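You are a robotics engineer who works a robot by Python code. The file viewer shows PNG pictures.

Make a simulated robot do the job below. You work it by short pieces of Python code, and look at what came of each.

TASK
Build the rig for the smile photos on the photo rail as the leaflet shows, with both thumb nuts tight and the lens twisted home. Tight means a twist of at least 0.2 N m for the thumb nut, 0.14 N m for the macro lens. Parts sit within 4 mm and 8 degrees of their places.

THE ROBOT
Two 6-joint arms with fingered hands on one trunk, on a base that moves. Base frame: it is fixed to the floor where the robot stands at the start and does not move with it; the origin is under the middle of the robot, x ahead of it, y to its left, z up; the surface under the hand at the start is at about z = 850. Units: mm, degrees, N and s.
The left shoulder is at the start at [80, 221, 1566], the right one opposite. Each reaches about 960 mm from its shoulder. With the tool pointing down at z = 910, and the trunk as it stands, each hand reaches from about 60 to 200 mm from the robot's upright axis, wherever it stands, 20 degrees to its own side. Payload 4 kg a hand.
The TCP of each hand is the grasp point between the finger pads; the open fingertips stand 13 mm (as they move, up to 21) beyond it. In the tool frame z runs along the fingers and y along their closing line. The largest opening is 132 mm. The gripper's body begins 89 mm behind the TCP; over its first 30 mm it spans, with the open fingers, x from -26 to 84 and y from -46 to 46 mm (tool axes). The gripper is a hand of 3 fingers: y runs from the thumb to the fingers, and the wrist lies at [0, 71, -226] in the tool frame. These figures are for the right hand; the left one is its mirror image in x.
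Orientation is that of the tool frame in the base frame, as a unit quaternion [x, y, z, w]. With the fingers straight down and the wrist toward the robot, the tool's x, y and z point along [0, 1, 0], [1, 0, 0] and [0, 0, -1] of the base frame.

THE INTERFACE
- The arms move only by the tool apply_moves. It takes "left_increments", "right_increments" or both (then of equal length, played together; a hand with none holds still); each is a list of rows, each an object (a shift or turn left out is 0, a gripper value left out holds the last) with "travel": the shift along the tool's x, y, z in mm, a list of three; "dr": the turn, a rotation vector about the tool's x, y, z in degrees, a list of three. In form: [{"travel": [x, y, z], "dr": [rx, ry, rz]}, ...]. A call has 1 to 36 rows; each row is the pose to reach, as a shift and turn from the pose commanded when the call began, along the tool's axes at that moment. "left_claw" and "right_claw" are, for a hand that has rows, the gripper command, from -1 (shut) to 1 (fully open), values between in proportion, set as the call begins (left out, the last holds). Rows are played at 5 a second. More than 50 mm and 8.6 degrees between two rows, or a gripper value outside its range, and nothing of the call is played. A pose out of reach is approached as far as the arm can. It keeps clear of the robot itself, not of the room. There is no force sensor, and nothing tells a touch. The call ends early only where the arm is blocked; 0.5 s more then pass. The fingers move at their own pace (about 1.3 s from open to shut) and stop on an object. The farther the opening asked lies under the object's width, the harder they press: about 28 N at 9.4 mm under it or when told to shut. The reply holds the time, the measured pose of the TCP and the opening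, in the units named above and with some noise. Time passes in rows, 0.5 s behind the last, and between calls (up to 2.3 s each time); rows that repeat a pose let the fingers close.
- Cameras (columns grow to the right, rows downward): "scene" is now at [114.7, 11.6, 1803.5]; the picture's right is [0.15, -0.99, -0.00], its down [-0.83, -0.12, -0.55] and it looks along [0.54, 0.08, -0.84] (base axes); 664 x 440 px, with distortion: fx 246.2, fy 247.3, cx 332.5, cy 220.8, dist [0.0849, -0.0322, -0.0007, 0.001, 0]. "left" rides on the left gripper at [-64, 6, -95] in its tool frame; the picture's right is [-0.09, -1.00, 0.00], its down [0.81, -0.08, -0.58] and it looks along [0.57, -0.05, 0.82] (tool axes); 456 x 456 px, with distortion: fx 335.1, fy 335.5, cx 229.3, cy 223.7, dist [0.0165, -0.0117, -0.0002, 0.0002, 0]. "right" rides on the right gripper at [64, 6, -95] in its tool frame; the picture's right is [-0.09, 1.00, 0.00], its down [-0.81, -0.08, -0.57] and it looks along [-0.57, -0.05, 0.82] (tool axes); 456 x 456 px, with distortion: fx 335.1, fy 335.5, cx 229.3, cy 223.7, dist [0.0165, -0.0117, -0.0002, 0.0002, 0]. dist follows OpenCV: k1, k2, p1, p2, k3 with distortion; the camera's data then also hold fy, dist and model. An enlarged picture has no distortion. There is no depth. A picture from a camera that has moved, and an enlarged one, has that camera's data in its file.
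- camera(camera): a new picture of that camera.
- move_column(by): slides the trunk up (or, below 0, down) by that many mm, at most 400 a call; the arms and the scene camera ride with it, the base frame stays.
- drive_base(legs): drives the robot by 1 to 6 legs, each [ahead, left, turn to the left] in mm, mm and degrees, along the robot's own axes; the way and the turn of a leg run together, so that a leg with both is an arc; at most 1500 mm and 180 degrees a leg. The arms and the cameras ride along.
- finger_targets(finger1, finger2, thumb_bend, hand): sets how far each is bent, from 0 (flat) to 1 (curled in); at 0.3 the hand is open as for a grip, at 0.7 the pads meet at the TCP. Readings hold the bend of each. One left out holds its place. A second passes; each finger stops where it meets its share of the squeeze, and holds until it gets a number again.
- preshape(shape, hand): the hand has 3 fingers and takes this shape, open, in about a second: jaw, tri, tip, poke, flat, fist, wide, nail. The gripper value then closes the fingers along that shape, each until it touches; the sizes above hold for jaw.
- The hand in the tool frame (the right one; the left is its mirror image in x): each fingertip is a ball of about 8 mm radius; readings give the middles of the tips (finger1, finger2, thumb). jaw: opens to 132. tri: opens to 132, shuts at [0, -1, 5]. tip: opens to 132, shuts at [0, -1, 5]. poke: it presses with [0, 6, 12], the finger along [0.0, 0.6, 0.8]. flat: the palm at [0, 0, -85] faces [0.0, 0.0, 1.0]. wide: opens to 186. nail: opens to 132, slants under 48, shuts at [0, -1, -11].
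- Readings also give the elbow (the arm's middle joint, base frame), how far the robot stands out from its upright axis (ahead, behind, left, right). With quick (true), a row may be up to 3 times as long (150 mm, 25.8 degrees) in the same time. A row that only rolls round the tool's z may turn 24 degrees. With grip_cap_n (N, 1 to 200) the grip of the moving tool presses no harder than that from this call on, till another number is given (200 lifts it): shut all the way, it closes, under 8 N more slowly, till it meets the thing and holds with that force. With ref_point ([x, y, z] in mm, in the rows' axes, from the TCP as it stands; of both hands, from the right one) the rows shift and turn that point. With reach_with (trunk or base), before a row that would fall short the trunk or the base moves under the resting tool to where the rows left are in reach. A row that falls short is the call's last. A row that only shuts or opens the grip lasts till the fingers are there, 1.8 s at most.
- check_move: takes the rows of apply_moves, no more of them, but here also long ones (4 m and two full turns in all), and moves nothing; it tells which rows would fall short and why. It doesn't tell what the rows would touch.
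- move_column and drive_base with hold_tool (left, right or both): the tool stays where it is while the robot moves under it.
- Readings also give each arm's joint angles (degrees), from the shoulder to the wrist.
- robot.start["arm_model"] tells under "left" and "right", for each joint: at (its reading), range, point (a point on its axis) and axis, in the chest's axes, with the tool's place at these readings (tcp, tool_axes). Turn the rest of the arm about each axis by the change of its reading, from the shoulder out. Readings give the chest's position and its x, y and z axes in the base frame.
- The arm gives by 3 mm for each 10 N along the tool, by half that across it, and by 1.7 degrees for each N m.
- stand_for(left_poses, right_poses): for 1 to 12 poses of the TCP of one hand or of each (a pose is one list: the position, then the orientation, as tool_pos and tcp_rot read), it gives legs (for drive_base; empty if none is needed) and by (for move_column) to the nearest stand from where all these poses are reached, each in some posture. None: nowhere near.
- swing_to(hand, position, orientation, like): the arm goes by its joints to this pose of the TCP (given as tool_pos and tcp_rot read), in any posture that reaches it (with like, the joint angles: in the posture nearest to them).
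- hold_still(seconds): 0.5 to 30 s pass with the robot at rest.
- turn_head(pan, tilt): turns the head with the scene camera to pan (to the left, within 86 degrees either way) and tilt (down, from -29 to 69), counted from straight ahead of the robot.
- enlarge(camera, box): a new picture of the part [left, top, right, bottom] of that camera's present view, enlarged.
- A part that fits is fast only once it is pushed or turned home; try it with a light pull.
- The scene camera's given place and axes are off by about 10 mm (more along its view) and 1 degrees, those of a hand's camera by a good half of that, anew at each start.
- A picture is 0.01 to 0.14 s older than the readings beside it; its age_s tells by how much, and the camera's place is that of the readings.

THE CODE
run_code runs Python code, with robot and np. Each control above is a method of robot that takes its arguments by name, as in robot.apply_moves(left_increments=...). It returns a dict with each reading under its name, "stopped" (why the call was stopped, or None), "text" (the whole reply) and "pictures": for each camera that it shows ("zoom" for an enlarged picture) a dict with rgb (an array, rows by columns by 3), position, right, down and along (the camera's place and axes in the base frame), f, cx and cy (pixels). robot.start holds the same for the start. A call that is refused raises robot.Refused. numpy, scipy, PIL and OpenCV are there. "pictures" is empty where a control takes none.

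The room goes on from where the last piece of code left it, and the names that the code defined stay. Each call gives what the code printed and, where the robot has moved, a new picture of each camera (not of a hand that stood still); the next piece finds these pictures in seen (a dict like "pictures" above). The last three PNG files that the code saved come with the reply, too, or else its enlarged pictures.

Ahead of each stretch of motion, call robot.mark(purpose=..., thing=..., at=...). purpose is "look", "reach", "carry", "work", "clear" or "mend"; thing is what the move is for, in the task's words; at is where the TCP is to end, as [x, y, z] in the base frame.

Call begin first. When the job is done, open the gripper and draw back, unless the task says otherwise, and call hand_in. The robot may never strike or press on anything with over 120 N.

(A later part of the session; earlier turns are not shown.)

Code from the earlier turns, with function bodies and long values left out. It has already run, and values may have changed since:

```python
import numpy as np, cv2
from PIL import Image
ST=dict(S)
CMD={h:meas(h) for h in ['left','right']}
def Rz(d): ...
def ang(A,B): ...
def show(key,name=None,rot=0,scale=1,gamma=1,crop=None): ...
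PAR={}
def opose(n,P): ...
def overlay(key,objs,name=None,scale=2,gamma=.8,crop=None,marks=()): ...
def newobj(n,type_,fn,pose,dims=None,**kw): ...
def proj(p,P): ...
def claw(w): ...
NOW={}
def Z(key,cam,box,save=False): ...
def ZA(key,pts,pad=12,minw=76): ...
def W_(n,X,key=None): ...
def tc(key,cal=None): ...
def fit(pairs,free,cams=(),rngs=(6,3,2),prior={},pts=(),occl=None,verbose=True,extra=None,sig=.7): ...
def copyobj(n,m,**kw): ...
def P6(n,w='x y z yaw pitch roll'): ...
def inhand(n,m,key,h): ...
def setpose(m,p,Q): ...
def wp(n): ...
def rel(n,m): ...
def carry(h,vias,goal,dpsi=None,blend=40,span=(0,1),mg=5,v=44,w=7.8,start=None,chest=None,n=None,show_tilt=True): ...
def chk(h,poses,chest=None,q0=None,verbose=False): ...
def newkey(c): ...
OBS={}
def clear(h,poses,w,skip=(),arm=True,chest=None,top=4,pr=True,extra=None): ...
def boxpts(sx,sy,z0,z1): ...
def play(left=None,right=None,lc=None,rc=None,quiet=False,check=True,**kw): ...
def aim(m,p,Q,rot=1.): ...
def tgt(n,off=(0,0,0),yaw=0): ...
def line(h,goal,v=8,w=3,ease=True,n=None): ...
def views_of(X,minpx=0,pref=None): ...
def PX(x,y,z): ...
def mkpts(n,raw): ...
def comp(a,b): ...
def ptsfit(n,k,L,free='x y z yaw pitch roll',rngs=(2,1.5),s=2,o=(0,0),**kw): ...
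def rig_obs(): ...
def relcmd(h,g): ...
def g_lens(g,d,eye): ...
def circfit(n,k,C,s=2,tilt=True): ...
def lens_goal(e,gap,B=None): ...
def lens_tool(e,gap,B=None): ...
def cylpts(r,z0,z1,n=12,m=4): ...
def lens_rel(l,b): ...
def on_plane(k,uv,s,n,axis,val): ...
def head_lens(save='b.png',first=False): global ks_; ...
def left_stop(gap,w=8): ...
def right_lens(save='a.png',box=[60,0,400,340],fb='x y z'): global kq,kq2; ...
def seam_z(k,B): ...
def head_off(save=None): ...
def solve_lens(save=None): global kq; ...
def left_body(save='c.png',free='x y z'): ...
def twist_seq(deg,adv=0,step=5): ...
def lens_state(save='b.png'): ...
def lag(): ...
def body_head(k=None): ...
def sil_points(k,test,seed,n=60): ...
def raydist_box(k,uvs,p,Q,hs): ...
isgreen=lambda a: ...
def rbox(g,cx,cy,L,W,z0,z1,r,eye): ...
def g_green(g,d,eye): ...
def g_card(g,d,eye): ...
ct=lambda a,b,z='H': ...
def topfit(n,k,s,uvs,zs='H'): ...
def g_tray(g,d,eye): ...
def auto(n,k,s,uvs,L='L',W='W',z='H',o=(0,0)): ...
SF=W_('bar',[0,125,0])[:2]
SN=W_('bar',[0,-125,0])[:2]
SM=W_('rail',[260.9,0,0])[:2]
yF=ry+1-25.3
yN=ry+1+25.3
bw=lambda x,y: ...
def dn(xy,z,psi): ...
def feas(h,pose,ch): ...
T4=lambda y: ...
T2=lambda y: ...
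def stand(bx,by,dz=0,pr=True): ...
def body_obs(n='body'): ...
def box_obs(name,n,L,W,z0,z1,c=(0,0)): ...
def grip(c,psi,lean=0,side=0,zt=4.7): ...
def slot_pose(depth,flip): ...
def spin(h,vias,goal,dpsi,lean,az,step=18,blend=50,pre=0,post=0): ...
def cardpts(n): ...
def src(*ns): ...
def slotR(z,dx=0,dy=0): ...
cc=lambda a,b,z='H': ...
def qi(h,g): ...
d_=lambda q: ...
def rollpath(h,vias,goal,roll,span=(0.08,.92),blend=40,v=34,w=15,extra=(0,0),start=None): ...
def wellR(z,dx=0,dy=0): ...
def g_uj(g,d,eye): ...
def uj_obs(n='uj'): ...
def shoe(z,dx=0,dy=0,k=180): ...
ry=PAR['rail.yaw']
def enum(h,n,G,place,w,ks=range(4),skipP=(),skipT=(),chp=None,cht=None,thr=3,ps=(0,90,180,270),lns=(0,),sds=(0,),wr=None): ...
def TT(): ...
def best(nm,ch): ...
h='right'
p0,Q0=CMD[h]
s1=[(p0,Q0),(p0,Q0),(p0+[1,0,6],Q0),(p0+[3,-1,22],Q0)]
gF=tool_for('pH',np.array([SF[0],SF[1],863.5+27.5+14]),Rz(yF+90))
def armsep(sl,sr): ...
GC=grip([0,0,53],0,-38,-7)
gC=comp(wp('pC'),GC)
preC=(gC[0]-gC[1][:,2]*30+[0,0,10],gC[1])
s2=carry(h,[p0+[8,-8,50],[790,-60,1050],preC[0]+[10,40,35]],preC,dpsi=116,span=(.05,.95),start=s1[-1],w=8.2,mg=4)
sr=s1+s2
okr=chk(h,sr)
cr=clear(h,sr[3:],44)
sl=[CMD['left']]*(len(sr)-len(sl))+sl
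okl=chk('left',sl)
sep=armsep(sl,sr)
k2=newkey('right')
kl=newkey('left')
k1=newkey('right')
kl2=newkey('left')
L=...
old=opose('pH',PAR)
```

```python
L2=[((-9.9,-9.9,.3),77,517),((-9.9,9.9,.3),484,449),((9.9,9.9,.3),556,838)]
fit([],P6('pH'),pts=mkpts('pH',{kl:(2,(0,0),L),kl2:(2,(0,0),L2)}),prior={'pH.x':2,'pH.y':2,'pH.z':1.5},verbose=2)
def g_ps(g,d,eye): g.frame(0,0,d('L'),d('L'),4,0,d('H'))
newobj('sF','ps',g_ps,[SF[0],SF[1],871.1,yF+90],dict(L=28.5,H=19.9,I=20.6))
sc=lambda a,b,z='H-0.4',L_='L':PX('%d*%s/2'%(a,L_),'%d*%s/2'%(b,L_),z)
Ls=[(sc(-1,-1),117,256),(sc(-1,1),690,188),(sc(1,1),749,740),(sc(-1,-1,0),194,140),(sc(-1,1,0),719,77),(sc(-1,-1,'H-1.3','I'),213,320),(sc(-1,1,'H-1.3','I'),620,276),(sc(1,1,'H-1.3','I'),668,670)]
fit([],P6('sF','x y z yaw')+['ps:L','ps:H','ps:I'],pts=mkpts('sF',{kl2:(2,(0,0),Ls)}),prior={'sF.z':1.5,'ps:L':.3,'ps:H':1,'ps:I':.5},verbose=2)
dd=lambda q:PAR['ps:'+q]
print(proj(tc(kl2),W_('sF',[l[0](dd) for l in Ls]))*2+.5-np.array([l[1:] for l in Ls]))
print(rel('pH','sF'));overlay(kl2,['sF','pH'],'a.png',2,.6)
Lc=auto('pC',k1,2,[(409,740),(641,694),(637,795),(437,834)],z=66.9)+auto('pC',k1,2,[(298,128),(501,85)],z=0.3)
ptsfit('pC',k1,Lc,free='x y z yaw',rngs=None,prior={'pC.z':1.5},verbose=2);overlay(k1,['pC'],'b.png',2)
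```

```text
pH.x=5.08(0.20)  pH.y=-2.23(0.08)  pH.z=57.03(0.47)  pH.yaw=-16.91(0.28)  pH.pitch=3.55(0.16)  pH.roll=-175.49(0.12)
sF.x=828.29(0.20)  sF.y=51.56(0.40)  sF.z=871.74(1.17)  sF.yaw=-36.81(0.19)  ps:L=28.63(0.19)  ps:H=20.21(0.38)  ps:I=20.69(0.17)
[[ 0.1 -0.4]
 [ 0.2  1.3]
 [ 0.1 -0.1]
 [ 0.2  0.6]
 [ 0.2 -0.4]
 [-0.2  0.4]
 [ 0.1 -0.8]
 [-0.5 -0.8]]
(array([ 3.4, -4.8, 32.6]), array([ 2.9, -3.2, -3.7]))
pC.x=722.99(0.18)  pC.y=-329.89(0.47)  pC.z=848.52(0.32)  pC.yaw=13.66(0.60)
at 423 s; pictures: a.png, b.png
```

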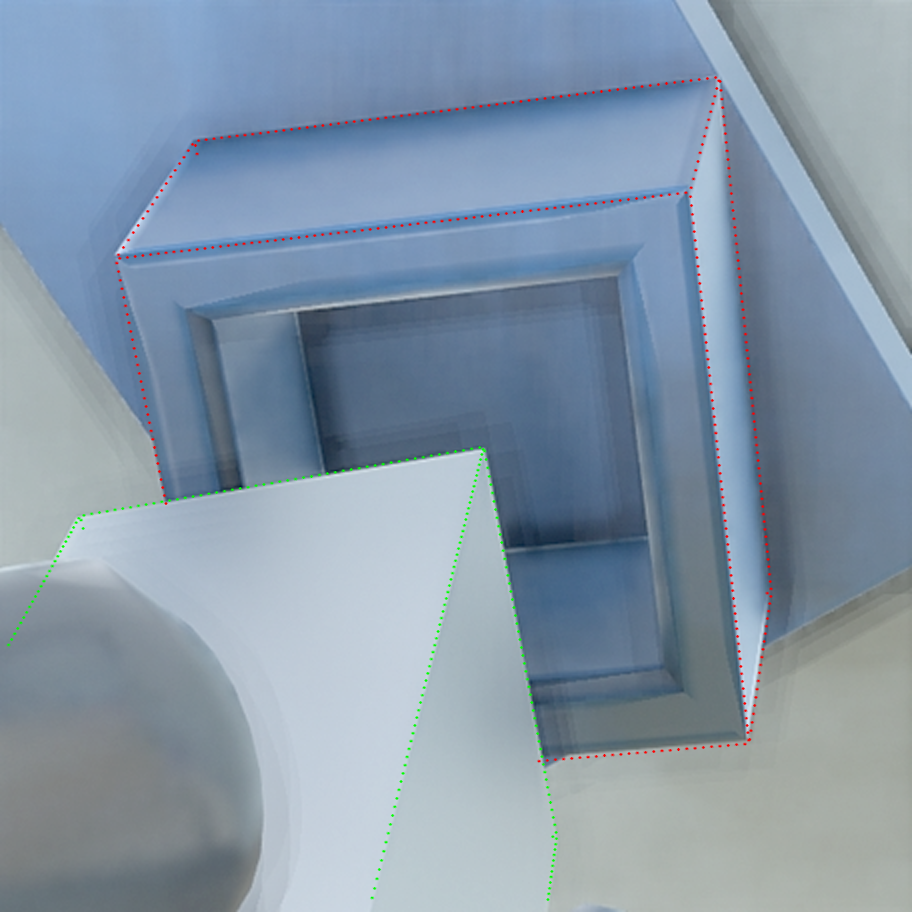

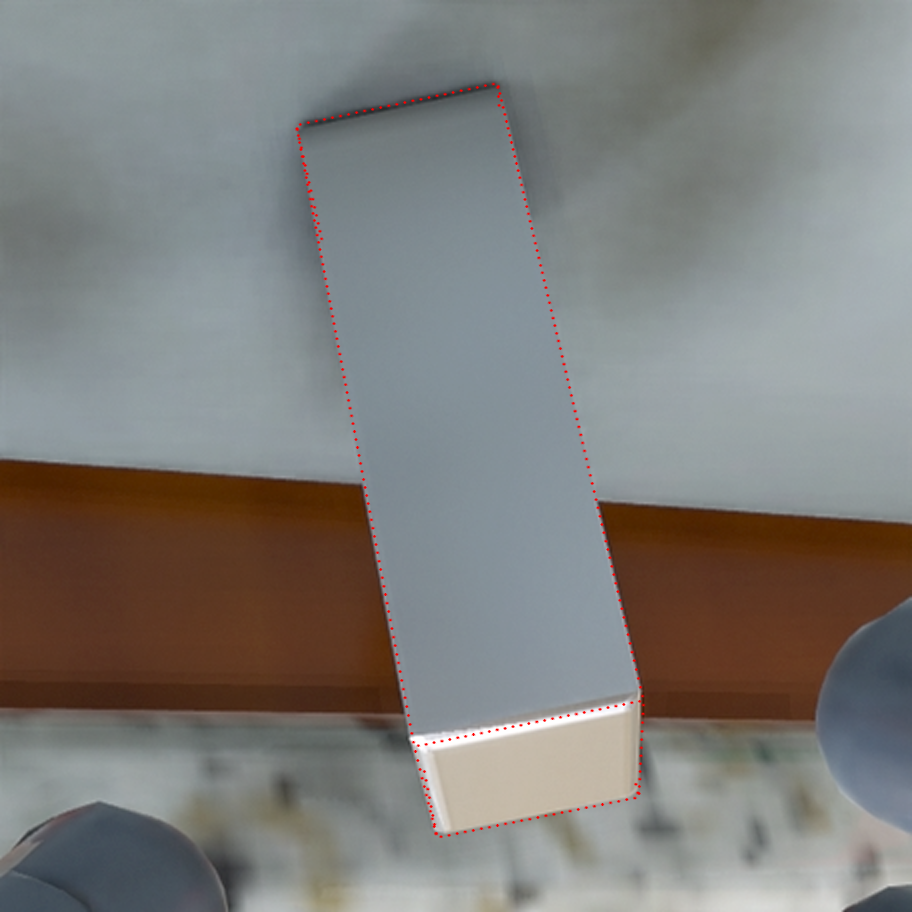

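```python
PAR['pC.y']=-329.5;PAR['pC.z']=848.7
gC=comp(wp('pC'),GC);box_obs('postC','pC',19.8,19.8,0,67.3)
g=aim('pH',*tgt('sF',(0,0,23.2)))
sr=line('right',(gC[0]-[.2,-.3,.2],gC[1]),v=12);sl=line('left',g,n=len(sr));chk('right',sr);chk('left',sl);clear('right',sr,44,skip=('table',))
play(left=sl,right=sr)
print(rel('pH','sF'),NOW['right'][0]-gC[0])
kl2=newkey('left');ZA(kl2,W_('sF',boxpts(30,30,0,24)),pad=12);overlay(kl2,['sF','pH'],'a.png',2,.6)
k1=newkey('right');ZA(k1,W_('pC',boxpts(20,20,0,67)),pad=14);overlay(k1,['pC'],'b.png',2)
```

```text
right rows 5 min margin 5 at 0 max step 2 elbow 235 minJ4 93 end q [  -8.6  -18.6    0.    93.4  -38.3 -103.2    1.7]
left rows 5 min margin 25 at 4 max step 1 elbow 253 minJ4 101 end q [-37.7  -8.7   0.  101.  -34.8 -90.3 -97.5]
clear right [('postC', (10.6, 'f0', 3)), ('counter', (43.5, 't0', 4)), ('g_rail', (51.7, 'f0', 4)), ('g_slot', (52.5, 'f0', 1))]
left pos [829.1  55.1 952.1] err [-0.4 -0.9 -0.8] rot err [-0.09, 0.04, 0.13] w 14.3 t 424.8
right pos [ 721.9 -326.8  906.5] err [ 0.2 -0.3  1.3] rot err [-0.08, -0.35, -0.29] w 44.0 t 424.8
(array([ 0.3, -0.5, 23.2]), array([0. , 0.2, 0. ])) [0.  0.  1.1]
at 425 s; pictures: scene, right, left, a.png, b.png
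```

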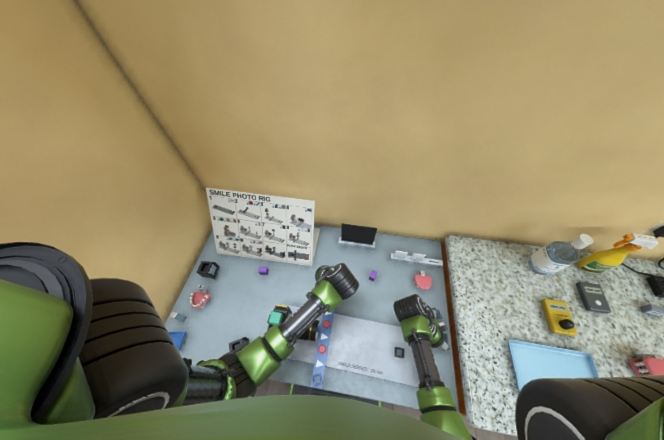

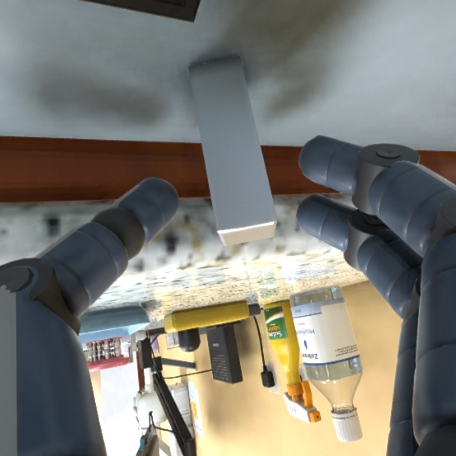

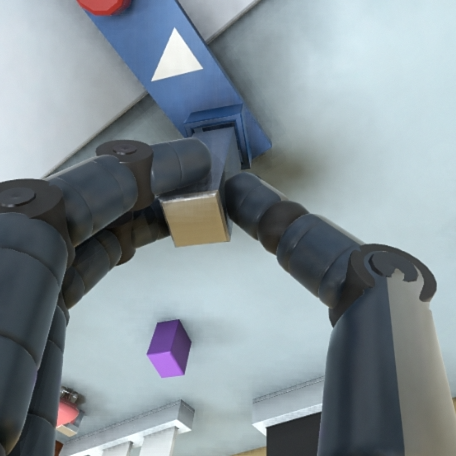

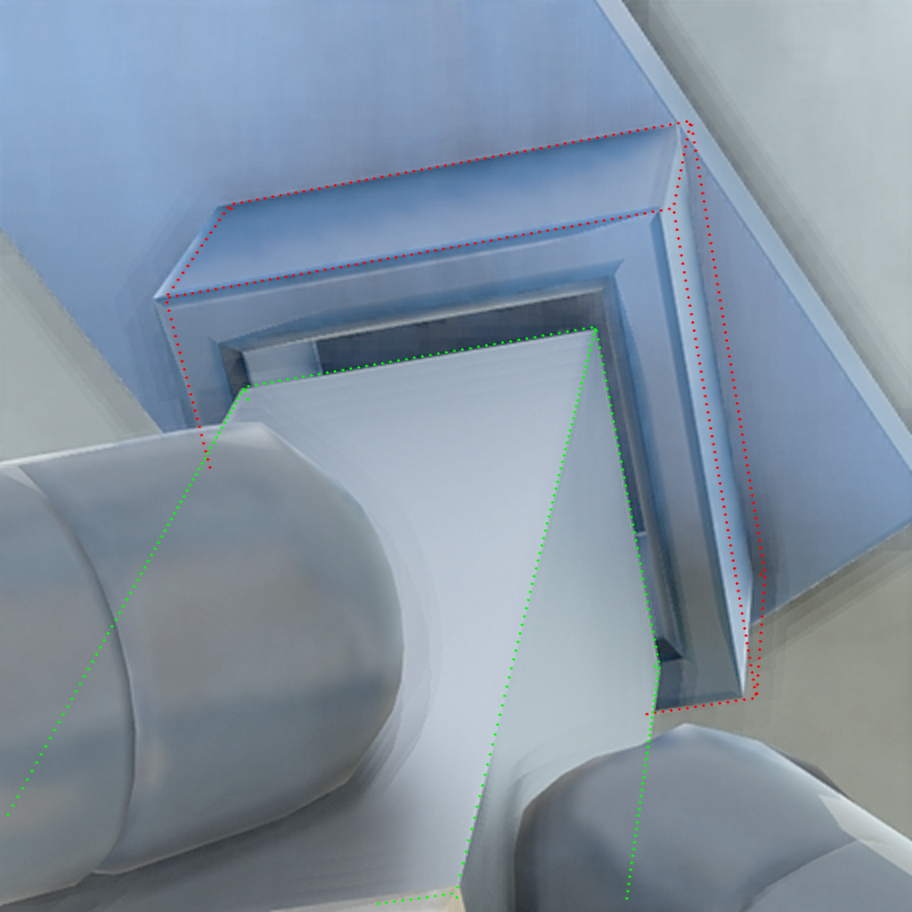

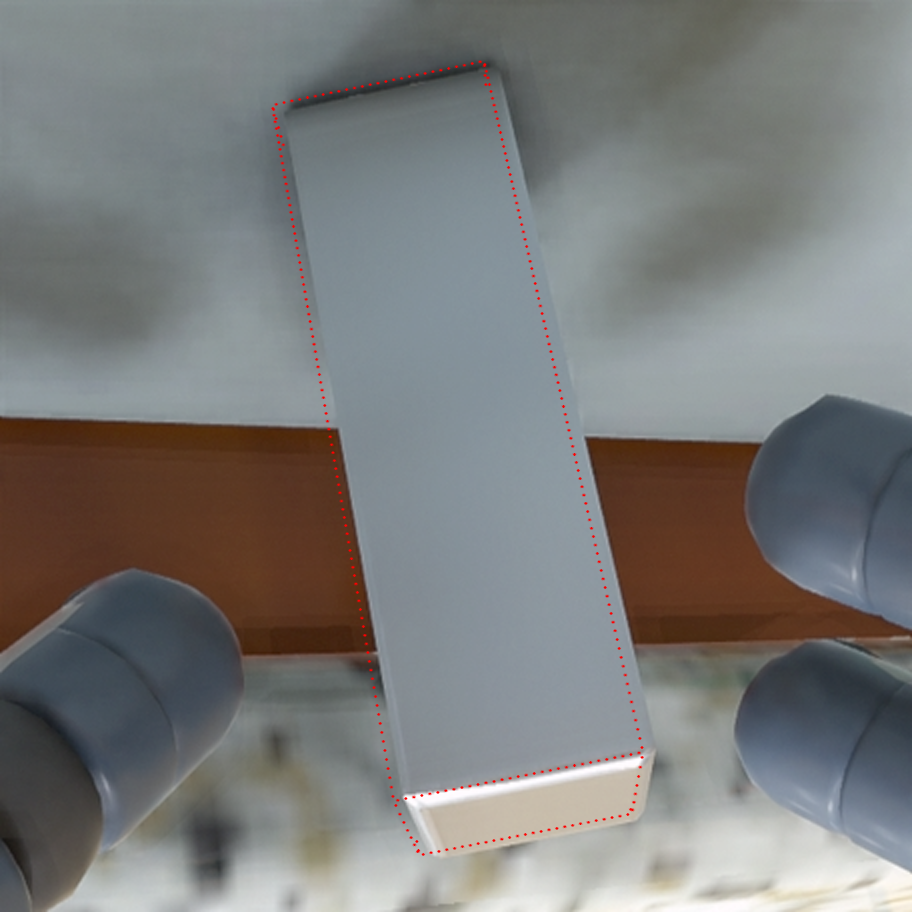

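```python
Lc=auto('pC',k1,2,[(402,797),(654,750),(642,816),(432,857)],z=66.9)+auto('pC',k1,2,[(285,110),(500,67)],z=0.3)
ptsfit('pC',k1,Lc,free='x y z yaw',rngs=None,prior={'pC.z':1.5,'pC.yaw':.5},verbose=2);gC=comp(wp('pC'),GC);print(gC[0]-NOW['right'][0])
p,Q=CMD['left'];side=wp('sF')[1]@np.array([-.2,0,0])
sl=[(p+side+[0,0,-dz],Q) for dz in (2.5,7,13,18.5,21.5)]
sr=[(CMD['right'][0]+(gC[0]-NOW['right'][0])*.8,CMD['right'][1])]
play(left=sl,right=sr)
print(rel('pH','sF'),ST['left_fingertips'])
kl2=newkey('left');ZA(kl2,np.vstack([W_('sF',boxpts(30,30,0,24)),W_('pH',boxpts(20,20,0,67))]),pad=12);overlay(kl2,['sF','pH'],'a.png',2,.6)
```

```text
pC.x=723.98(0.15)  pC.y=-329.35(0.38)  pC.z=849.26(0.19)  pC.yaw=13.65(0.38)
[ 1.   0.1 -0.6]
left pos [828.7  56.3 929.4] err [-0.7  0.2 -2. ] rot err [-0.01, -0.07, 0.21] w 14.4 t 426.3
right pos [ 722.3 -327.7  904.8] err [-0.1 -1.3  0. ] rot err [0.03, -0.43, -0.18] w 44.0 t 426.3
(array([-0.7,  0.3,  0.5]), array([0.1, 0.1, 0.1])) [[-11.4, 9.3, 4.0], [12.4, 15.6, 4.6], [-0.4, -13.1, 2.3]]
at 426 s; pictures: scene, left, a.png
```

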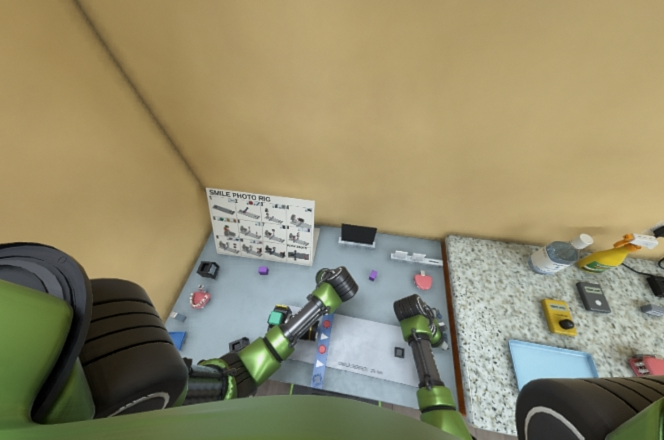

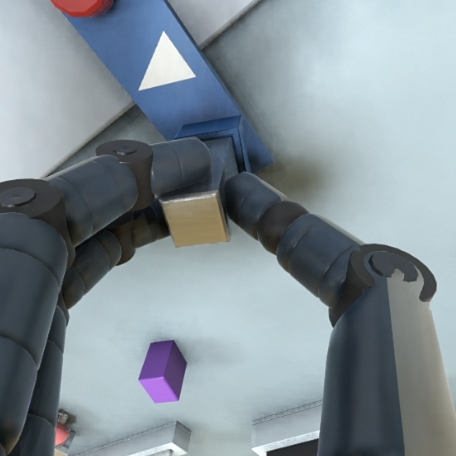

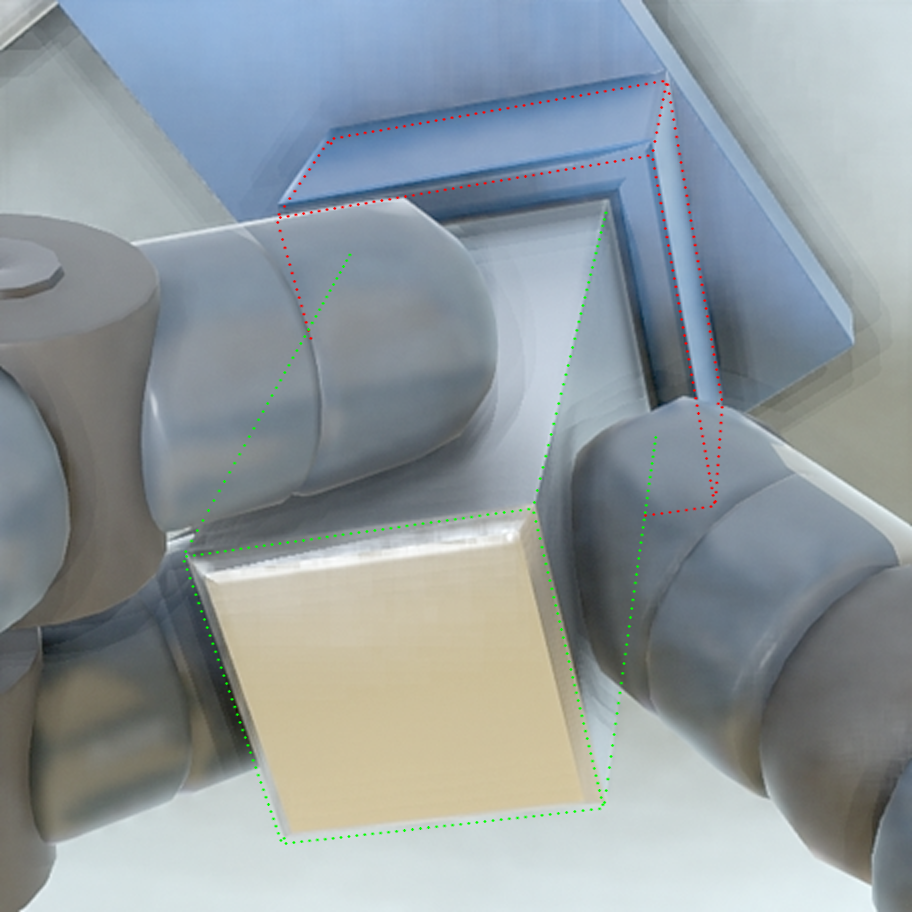

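```python
p,Q=CMD['left']
robot.mark(purpose='clear',thing='first post (right hand grips the second)',at=[float(x) for x in p+[0,0,30]])
play(left=[(p,Q),(p,Q),(p,Q),(p+[0,0,8],Q),(p+[0,0,22],Q),(p+[0,0,30],Q)],right=[CMD['right']],lc=claw(42),rc=claw(19.8-13))
print(ST['right_fingertips'])
copyobj('pA','pF',parent='sF');setpose('pF',np.zeros(3),np.eye(3))
kl2=newkey('left');ZA(kl2,np.vstack([W_('sF',boxpts(30,30,0,24)),W_('pF',boxpts(20,20,0,67))]),pad=12);overlay(kl2,['sF','pF'],'a.png',2,.6)
k1=newkey('right');ZA(k1,W_('pC',boxpts(20,20,0,67)),pad=14);overlay(k1,['pC'],'b.png',2)
```

```text
left pos [830.2  55.9 961.9] err [ 0.8 -0.1  0.4] rot err [-0.03, -0.04, 0.15] w 43.2 t 428.8
right pos [ 722.3 -327.7  904.7] err [-0.1 -1.3 -0. ] rot err [0.02, -0.44, -0.18] w 19.5 t 428.8
[[11.6, 15.6, 4.0], [-11.9, 15.7, 4.0], [0.4, -15.4, 2.1]]
at 429 s; pictures: scene, right, left, a.png, b.png
```

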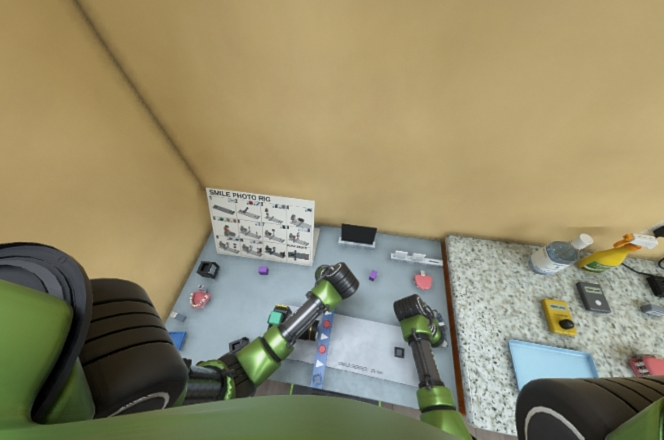

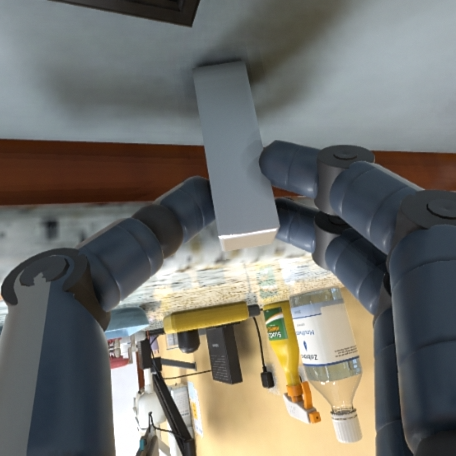

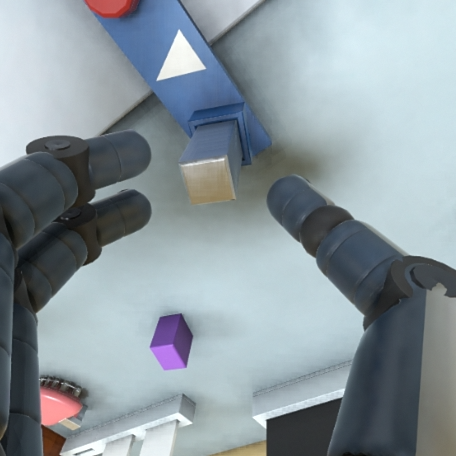

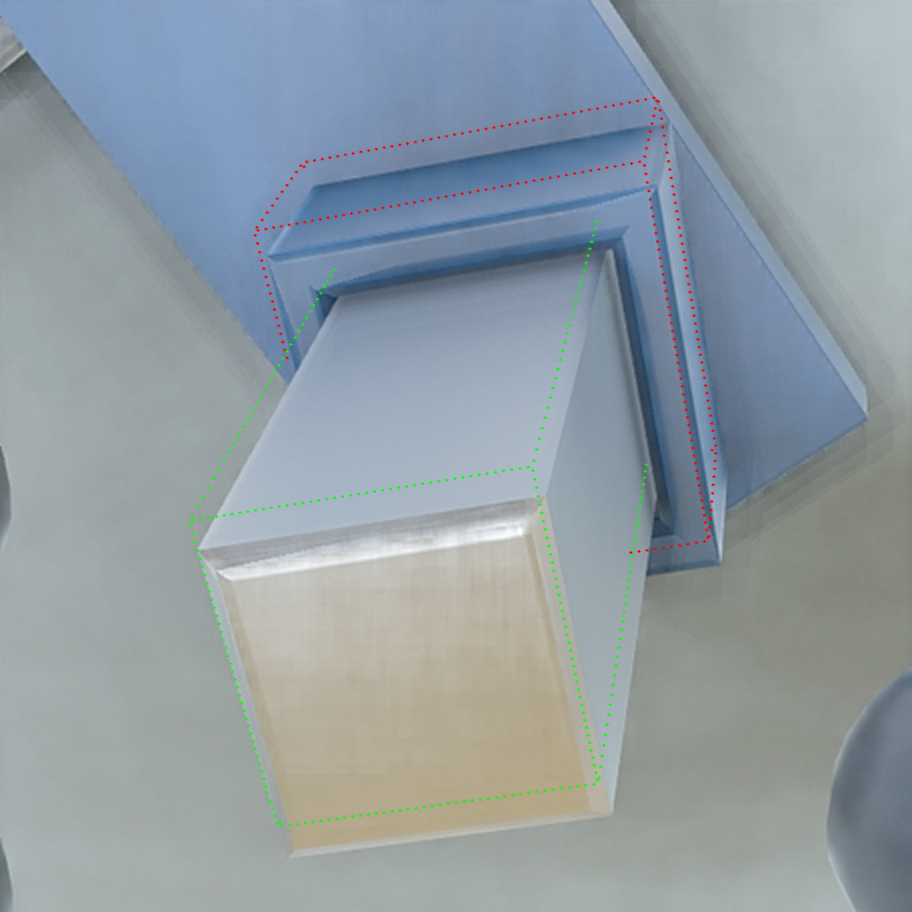

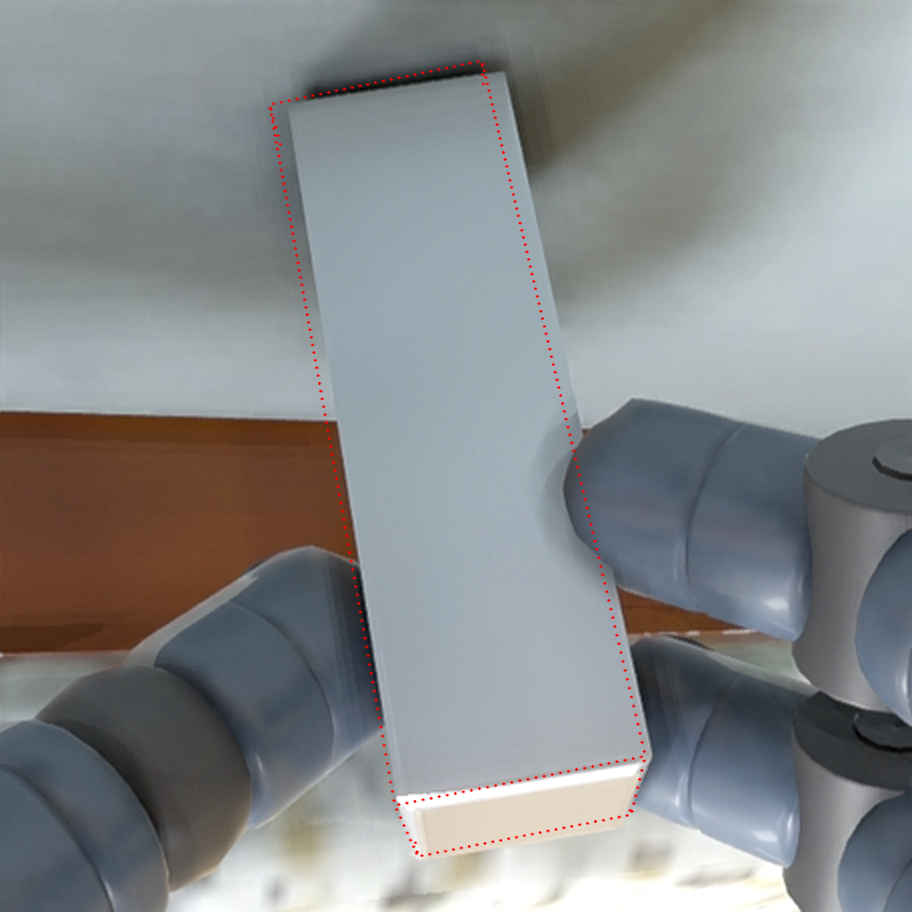

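```python
inhand('pC','pR',k1,'right')
L=[]
Lc=[(396,797),(653,756),(640,824),(420,861)]
L=auto('pR',k1,2,Lc,z=66.9)+auto('pR',k1,2,[(289,110),(505,71)],z=0.3)
ptsfit('pR',k1,L,rngs=None,prior={'pR.x':1.5,'pR.z':1.5,'pR.y':2},verbose=2);print(rel('pR','pC'))
p,Q=opose('pR',PAR);print((np.array(ST['right_fingertips'])-p)@Q)
OBS.pop('postC',None);box_obs('postF','pF',20,20,0,67.3)
print(OBS['wallL'],OBS['ljaw'],OBS['tray'])
for ps in (180,270):
  for ln in (-38,-45):
    for sd in (-7,0,7):
        G=grip([0,0,53],ps,ln,sd);g=comp(wp('pB'),G);gp=comp((np.array([SN[0],SN[1],871.5]),Rz(yN+(270 if ps==180 else 180))),G)
        print(ps,ln,sd,qi('left',g),qi('left',gp),end=' ');clear('left',[g],38,skip=('postB','table'),top=2)
```

```text
pR.x=31.57(0.23)  pR.y=-4.05(0.22)  pR.z=43.82(0.39)  pR.yaw=86.22(0.49)  pR.pitch=-4.88(0.49)  pR.roll=-144.15(0.53)
(array([ 1.8, -0.1,  1.4]), array([-0.2, -1.3, -2.4]))
[[ 14.8   6.9  45.8]
 [ 13.4 -12.1  59.5]
 [-16.9  -0.9  50.5]]
('b', array([ 900.,  690., 1250.]), array([1500.,   20., 1250.]), array([[ 1. ,  0.2,  0. ],
       [-0.2,  1. ,  0. ],
       [ 0. ,  0. ,  1. ]])) ('b', array([855. , 540. , 873.5]), array([47.5, 33. , 23.5]), array([[1., 0., 0.],
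       [0., 1., 0.],
       [0., 0., 1.]])) ('b', array([721. , 597.2, 864.8]), array([28.5, 28.5, 14.5]), array([[ 1. ,  0.1,  0. ],
       [-0.1,  1. ,  0. ],
       [ 0. ,  0. ,  1. ]]))
180 -38 -7 ([71.0, -16.0, 0.0, 92.0, 43.0, -45.0, 60.0], np.float64(0.7)) ([-18.0, -50.0, 0.0, 111.0, 48.0, -77.0, 7.0], 16.4) clear left [('ljaw', (5.9, 't0', 0)), ('tray', (18.2, 'f0', 0))]
180 -38 0 ([76.0, -16.0, 0.0, 91.0, 54.0, -48.0, 52.0], np.float64(1.2)) ([3.0, -46.0, 0.0, 109.0, 42.0, -96.0, -2.0], np.float64(8.8)) clear left [('ljaw', (9.5, 't0', 0)), ('tray', (16.1, 'f0', 0))]
180 -38 7 ([81.0, -16.0, 0.0, 88.0, 64.0, -53.0, 45.0], np.float64(2.9)) ([10.0, -43.0, 0.0, 106.0, 41.0, -107.0, -3.0], np.float64(-0.1)) clear left [('ljaw', (12.5, 't0', 0)), ('tray', (12.9, 'f1', 0))]
180 -45 -7 ([70.0, -18.0, 0.0, 90.0, 51.0, -37.0, 48.0], np.float64(-3.4)) ([43.0, -48.0, 0.0, 107.0, 20.0, -107.0, -41.0], np.float64(-43.7)) clear left [('ljaw', (4.3, 't0', 0)), ('tray', (17.6, 'f0', 0))]
180 -45 0 ([75.0, -18.0, 0.0, 89.0, 63.0, -42.0, 39.0], np.float64(-2.6)) ([33.0, -45.0, 0.0, 105.0, 27.0, -111.0, -29.0], np.float64(-29.9)) clear left [('ljaw', (8.1, 't0', 0)), ('tray', (15.0, 'f1', 0))]
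180 -45 7 ([80.0, -17.0, 0.0, 86.0, 72.0, -48.0, 33.0], np.float64(-0.6)) ([30.0, -42.0, 0.0, 102.0, 31.0, -116.0, -22.0], np.float64(-23.6)) clear left [('tray', (11.0, 'f1', 0)), ('ljaw', (11.5, 't0', 0))]
270 -38 -7 ([46.0, 9.0, 0.0, 66.0, -50.0, -68.0, -145.0], 27.0) ([-18.0, -50.0, 0.0, 111.0, 48.0, -77.0, 7.0], 16.4) clear left [('ljaw', (2.9, 'f0', 0)), ('wallL', (22.6, 't1', 0))]
270 -38 0 ([45.0, 6.0, 0.0, 68.0, -56.0, -66.0, -138.0], 34.3) ([3.0, -46.0, 0.0, 109.0, 42.0, -96.0, -2.0], np.float64(8.8)) clear left [('ljaw', (1.0, 'f1', 0)), ('wallL', (27.0, 't1', 0))]
270 -38 7 ([43.0, 4.0, 0.0, 69.0, -63.0, -65.0, -129.0], 42.6) ([10.0, -43.0, 0.0, 106.0, 41.0, -107.0, -3.0], np.float64(-0.1)) clear left [('ljaw', (-1.8, 'f1', 0)), ('wallL', (32.2, 't1', 0))]
270 -45 -7 ([44.0, 12.0, 0.0, 58.0, -56.0, -70.0, -142.0], 29.6) ([43.0, -48.0, 0.0, 107.0, 20.0, -107.0, -41.0], np.float64(-43.7)) clear left [('ljaw', (2.7, 'f1', 0)), ('wallL', (23.8, 't1', 0))]
270 -45 0 ([42.0, 10.0, 0.0, 59.0, -62.0, -69.0, -135.0], 36.8) ([33.0, -45.0, 0.0, 105.0, 27.0, -111.0, -29.0], np.float64(-29.9)) clear left [('ljaw', (-0.3, 'f1', 0)), ('wallL', (27.8, 't1', 0))]
270 -45 7 ([40.0, 8.0, 0.0, 60.0, -68.0, -69.0, -127.0], 44.8) ([30.0, -42.0, 0.0, 102.0, 31.0, -116.0, -22.0], np.float64(-23.6)) clear left [('ljaw', (-3.9, 'f1', 0)), ('wallL', (32.4, 't1', 0))]
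at 429 s; pictures: none, as the robot has not moved
```

```python
print(views_of([860,541,870],1.5)[:20])
show('l46j','a.png',0,2,.8);show('l40j','b.png',0,2,.8);show('l6j','c.png',0,2,.8)
```

```text
[(np.float64(4.8), 'l52j', [713.0, 526.0, 1010.0]), (np.float64(4.49), 'l46j', [715.0, 530.0, 1066.0]), (np.float64(4.15), 'l6j', [802.0, 466.0, 1097.0]), (np.float64(3.88), 'l12p', [629.0, 396.0, 986.0]), (np.float64(3.21), 'lt1', [638.0, 417.0, 1176.0]), (np.float64(2.42), 'l40j', [676.0, 206.0, 1045.0]), (np.float64(2.28), 'l3b', [802.0, 463.0, 1010.0]), (np.float64(2.28), 'l3', [802.0, 463.0, 1010.0]), (np.float64(1.94), 'r35b', [652.0, -4.0, 1008.0]), (np.float64(1.81), 'r_231', [668.0, 106.0, 1090.0]), (np.float64(1.7), 's42t', [329.0, 290.0, 1579.0]), (np.float64(1.7), 'l11p', [604.0, 459.0, 1044.0]), (np.float64(1.69), 'l52', [713.0, 526.0, 1010.0]), (np.float64(1.69), 'l2bar', [638.0, 417.0, 1176.0]), (np.float64(1.68), 'r_232', [668.0, 106.0, 1090.0]), (np.float64(1.62), 'l_103', [676.0, 206.0, 1045.0]), (np.float64(1.55), 'l6', [802.0, 466.0, 1097.0]), (np.float64(1.53), 'r_230', [668.0, 106.0, 1090.0])]
at 429 s; pictures: a.png, b.png, c.png
```

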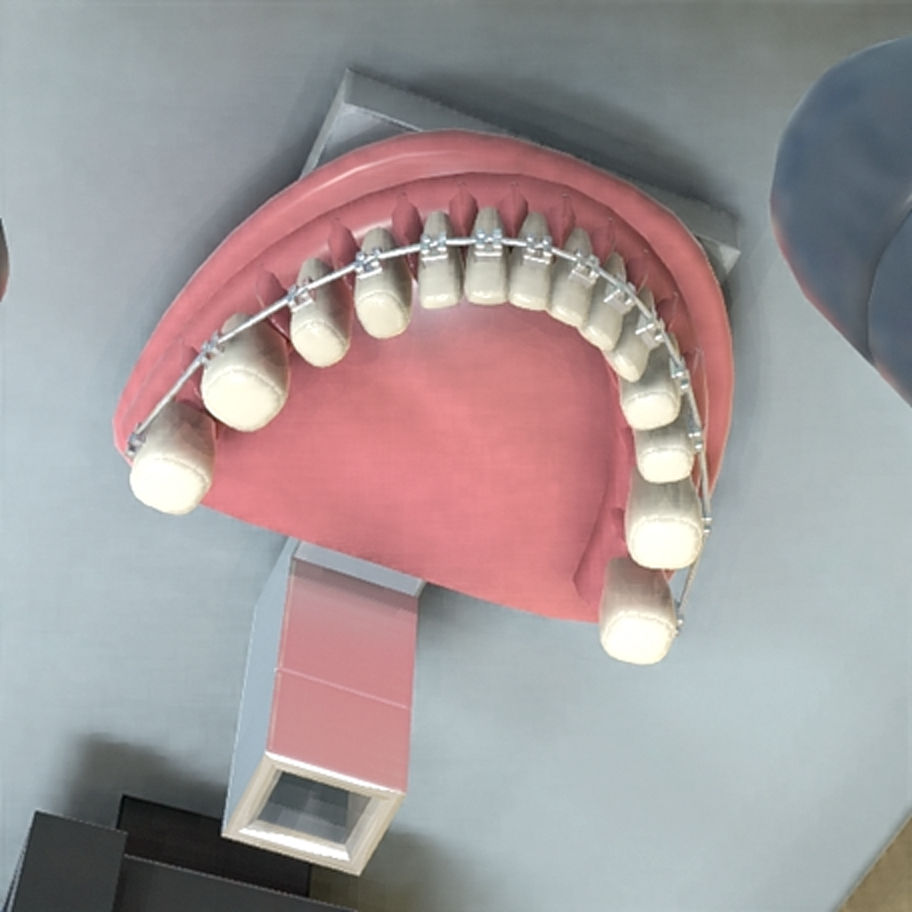

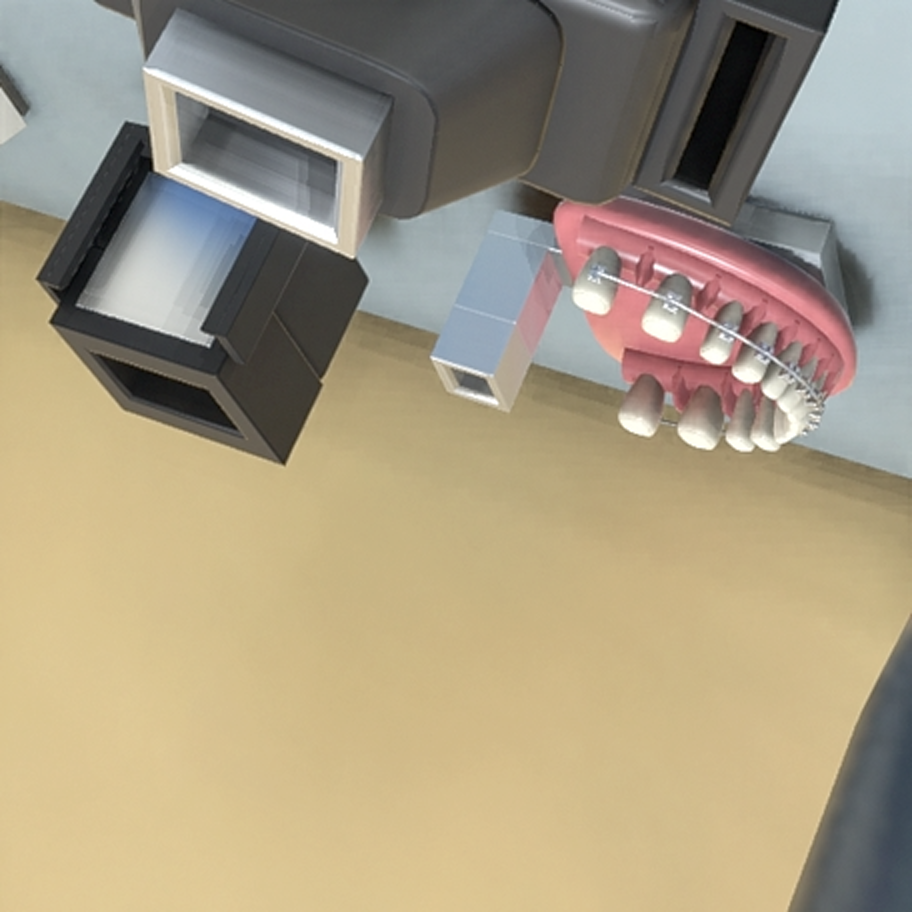

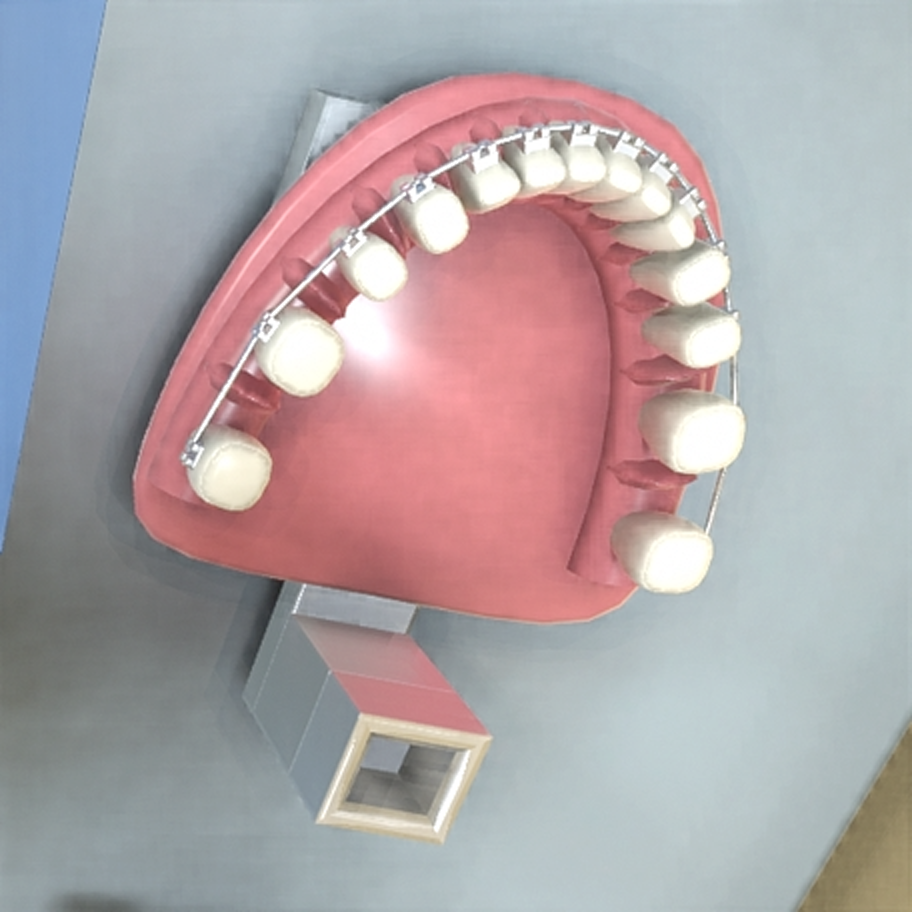

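```python
show('l12p','a.png',0,2,.8);show('l52j','b.png',0,2,.8)
def cropat(k,X,half,sz=600,g=.8):
    u=proj(tc(k),X)[0];x0,y0=int(u[0]-half),int(u[1]-half);a=np.ascontiguousarray(show(k,None,0,1,g));a=cv2.copyMakeBorder(a,200,200,200,200,cv2.BORDER_CONSTANT)[y0+200:y0+200+2*half,x0+200:x0+200+2*half]
    print(k,'origin',(x0,y0),'scale',sz/(2*half));return cv2.resize(a,(sz,sz),interpolation=cv2.INTER_CUBIC)
Image.fromarray(np.hstack([cropat('r35b',[865,541,872],100),cropat('r_231',[865,541,872],100),cropat('s42t',[865,541,872],100)])).save('c.png')
```

```text
r35b origin (191, 211) scale 3.0
r_231 origin (307, 134) scale 3.0
s42t origin (367, -21) scale 3.0
at 429 s; pictures: a.png, b.png, c.png
```

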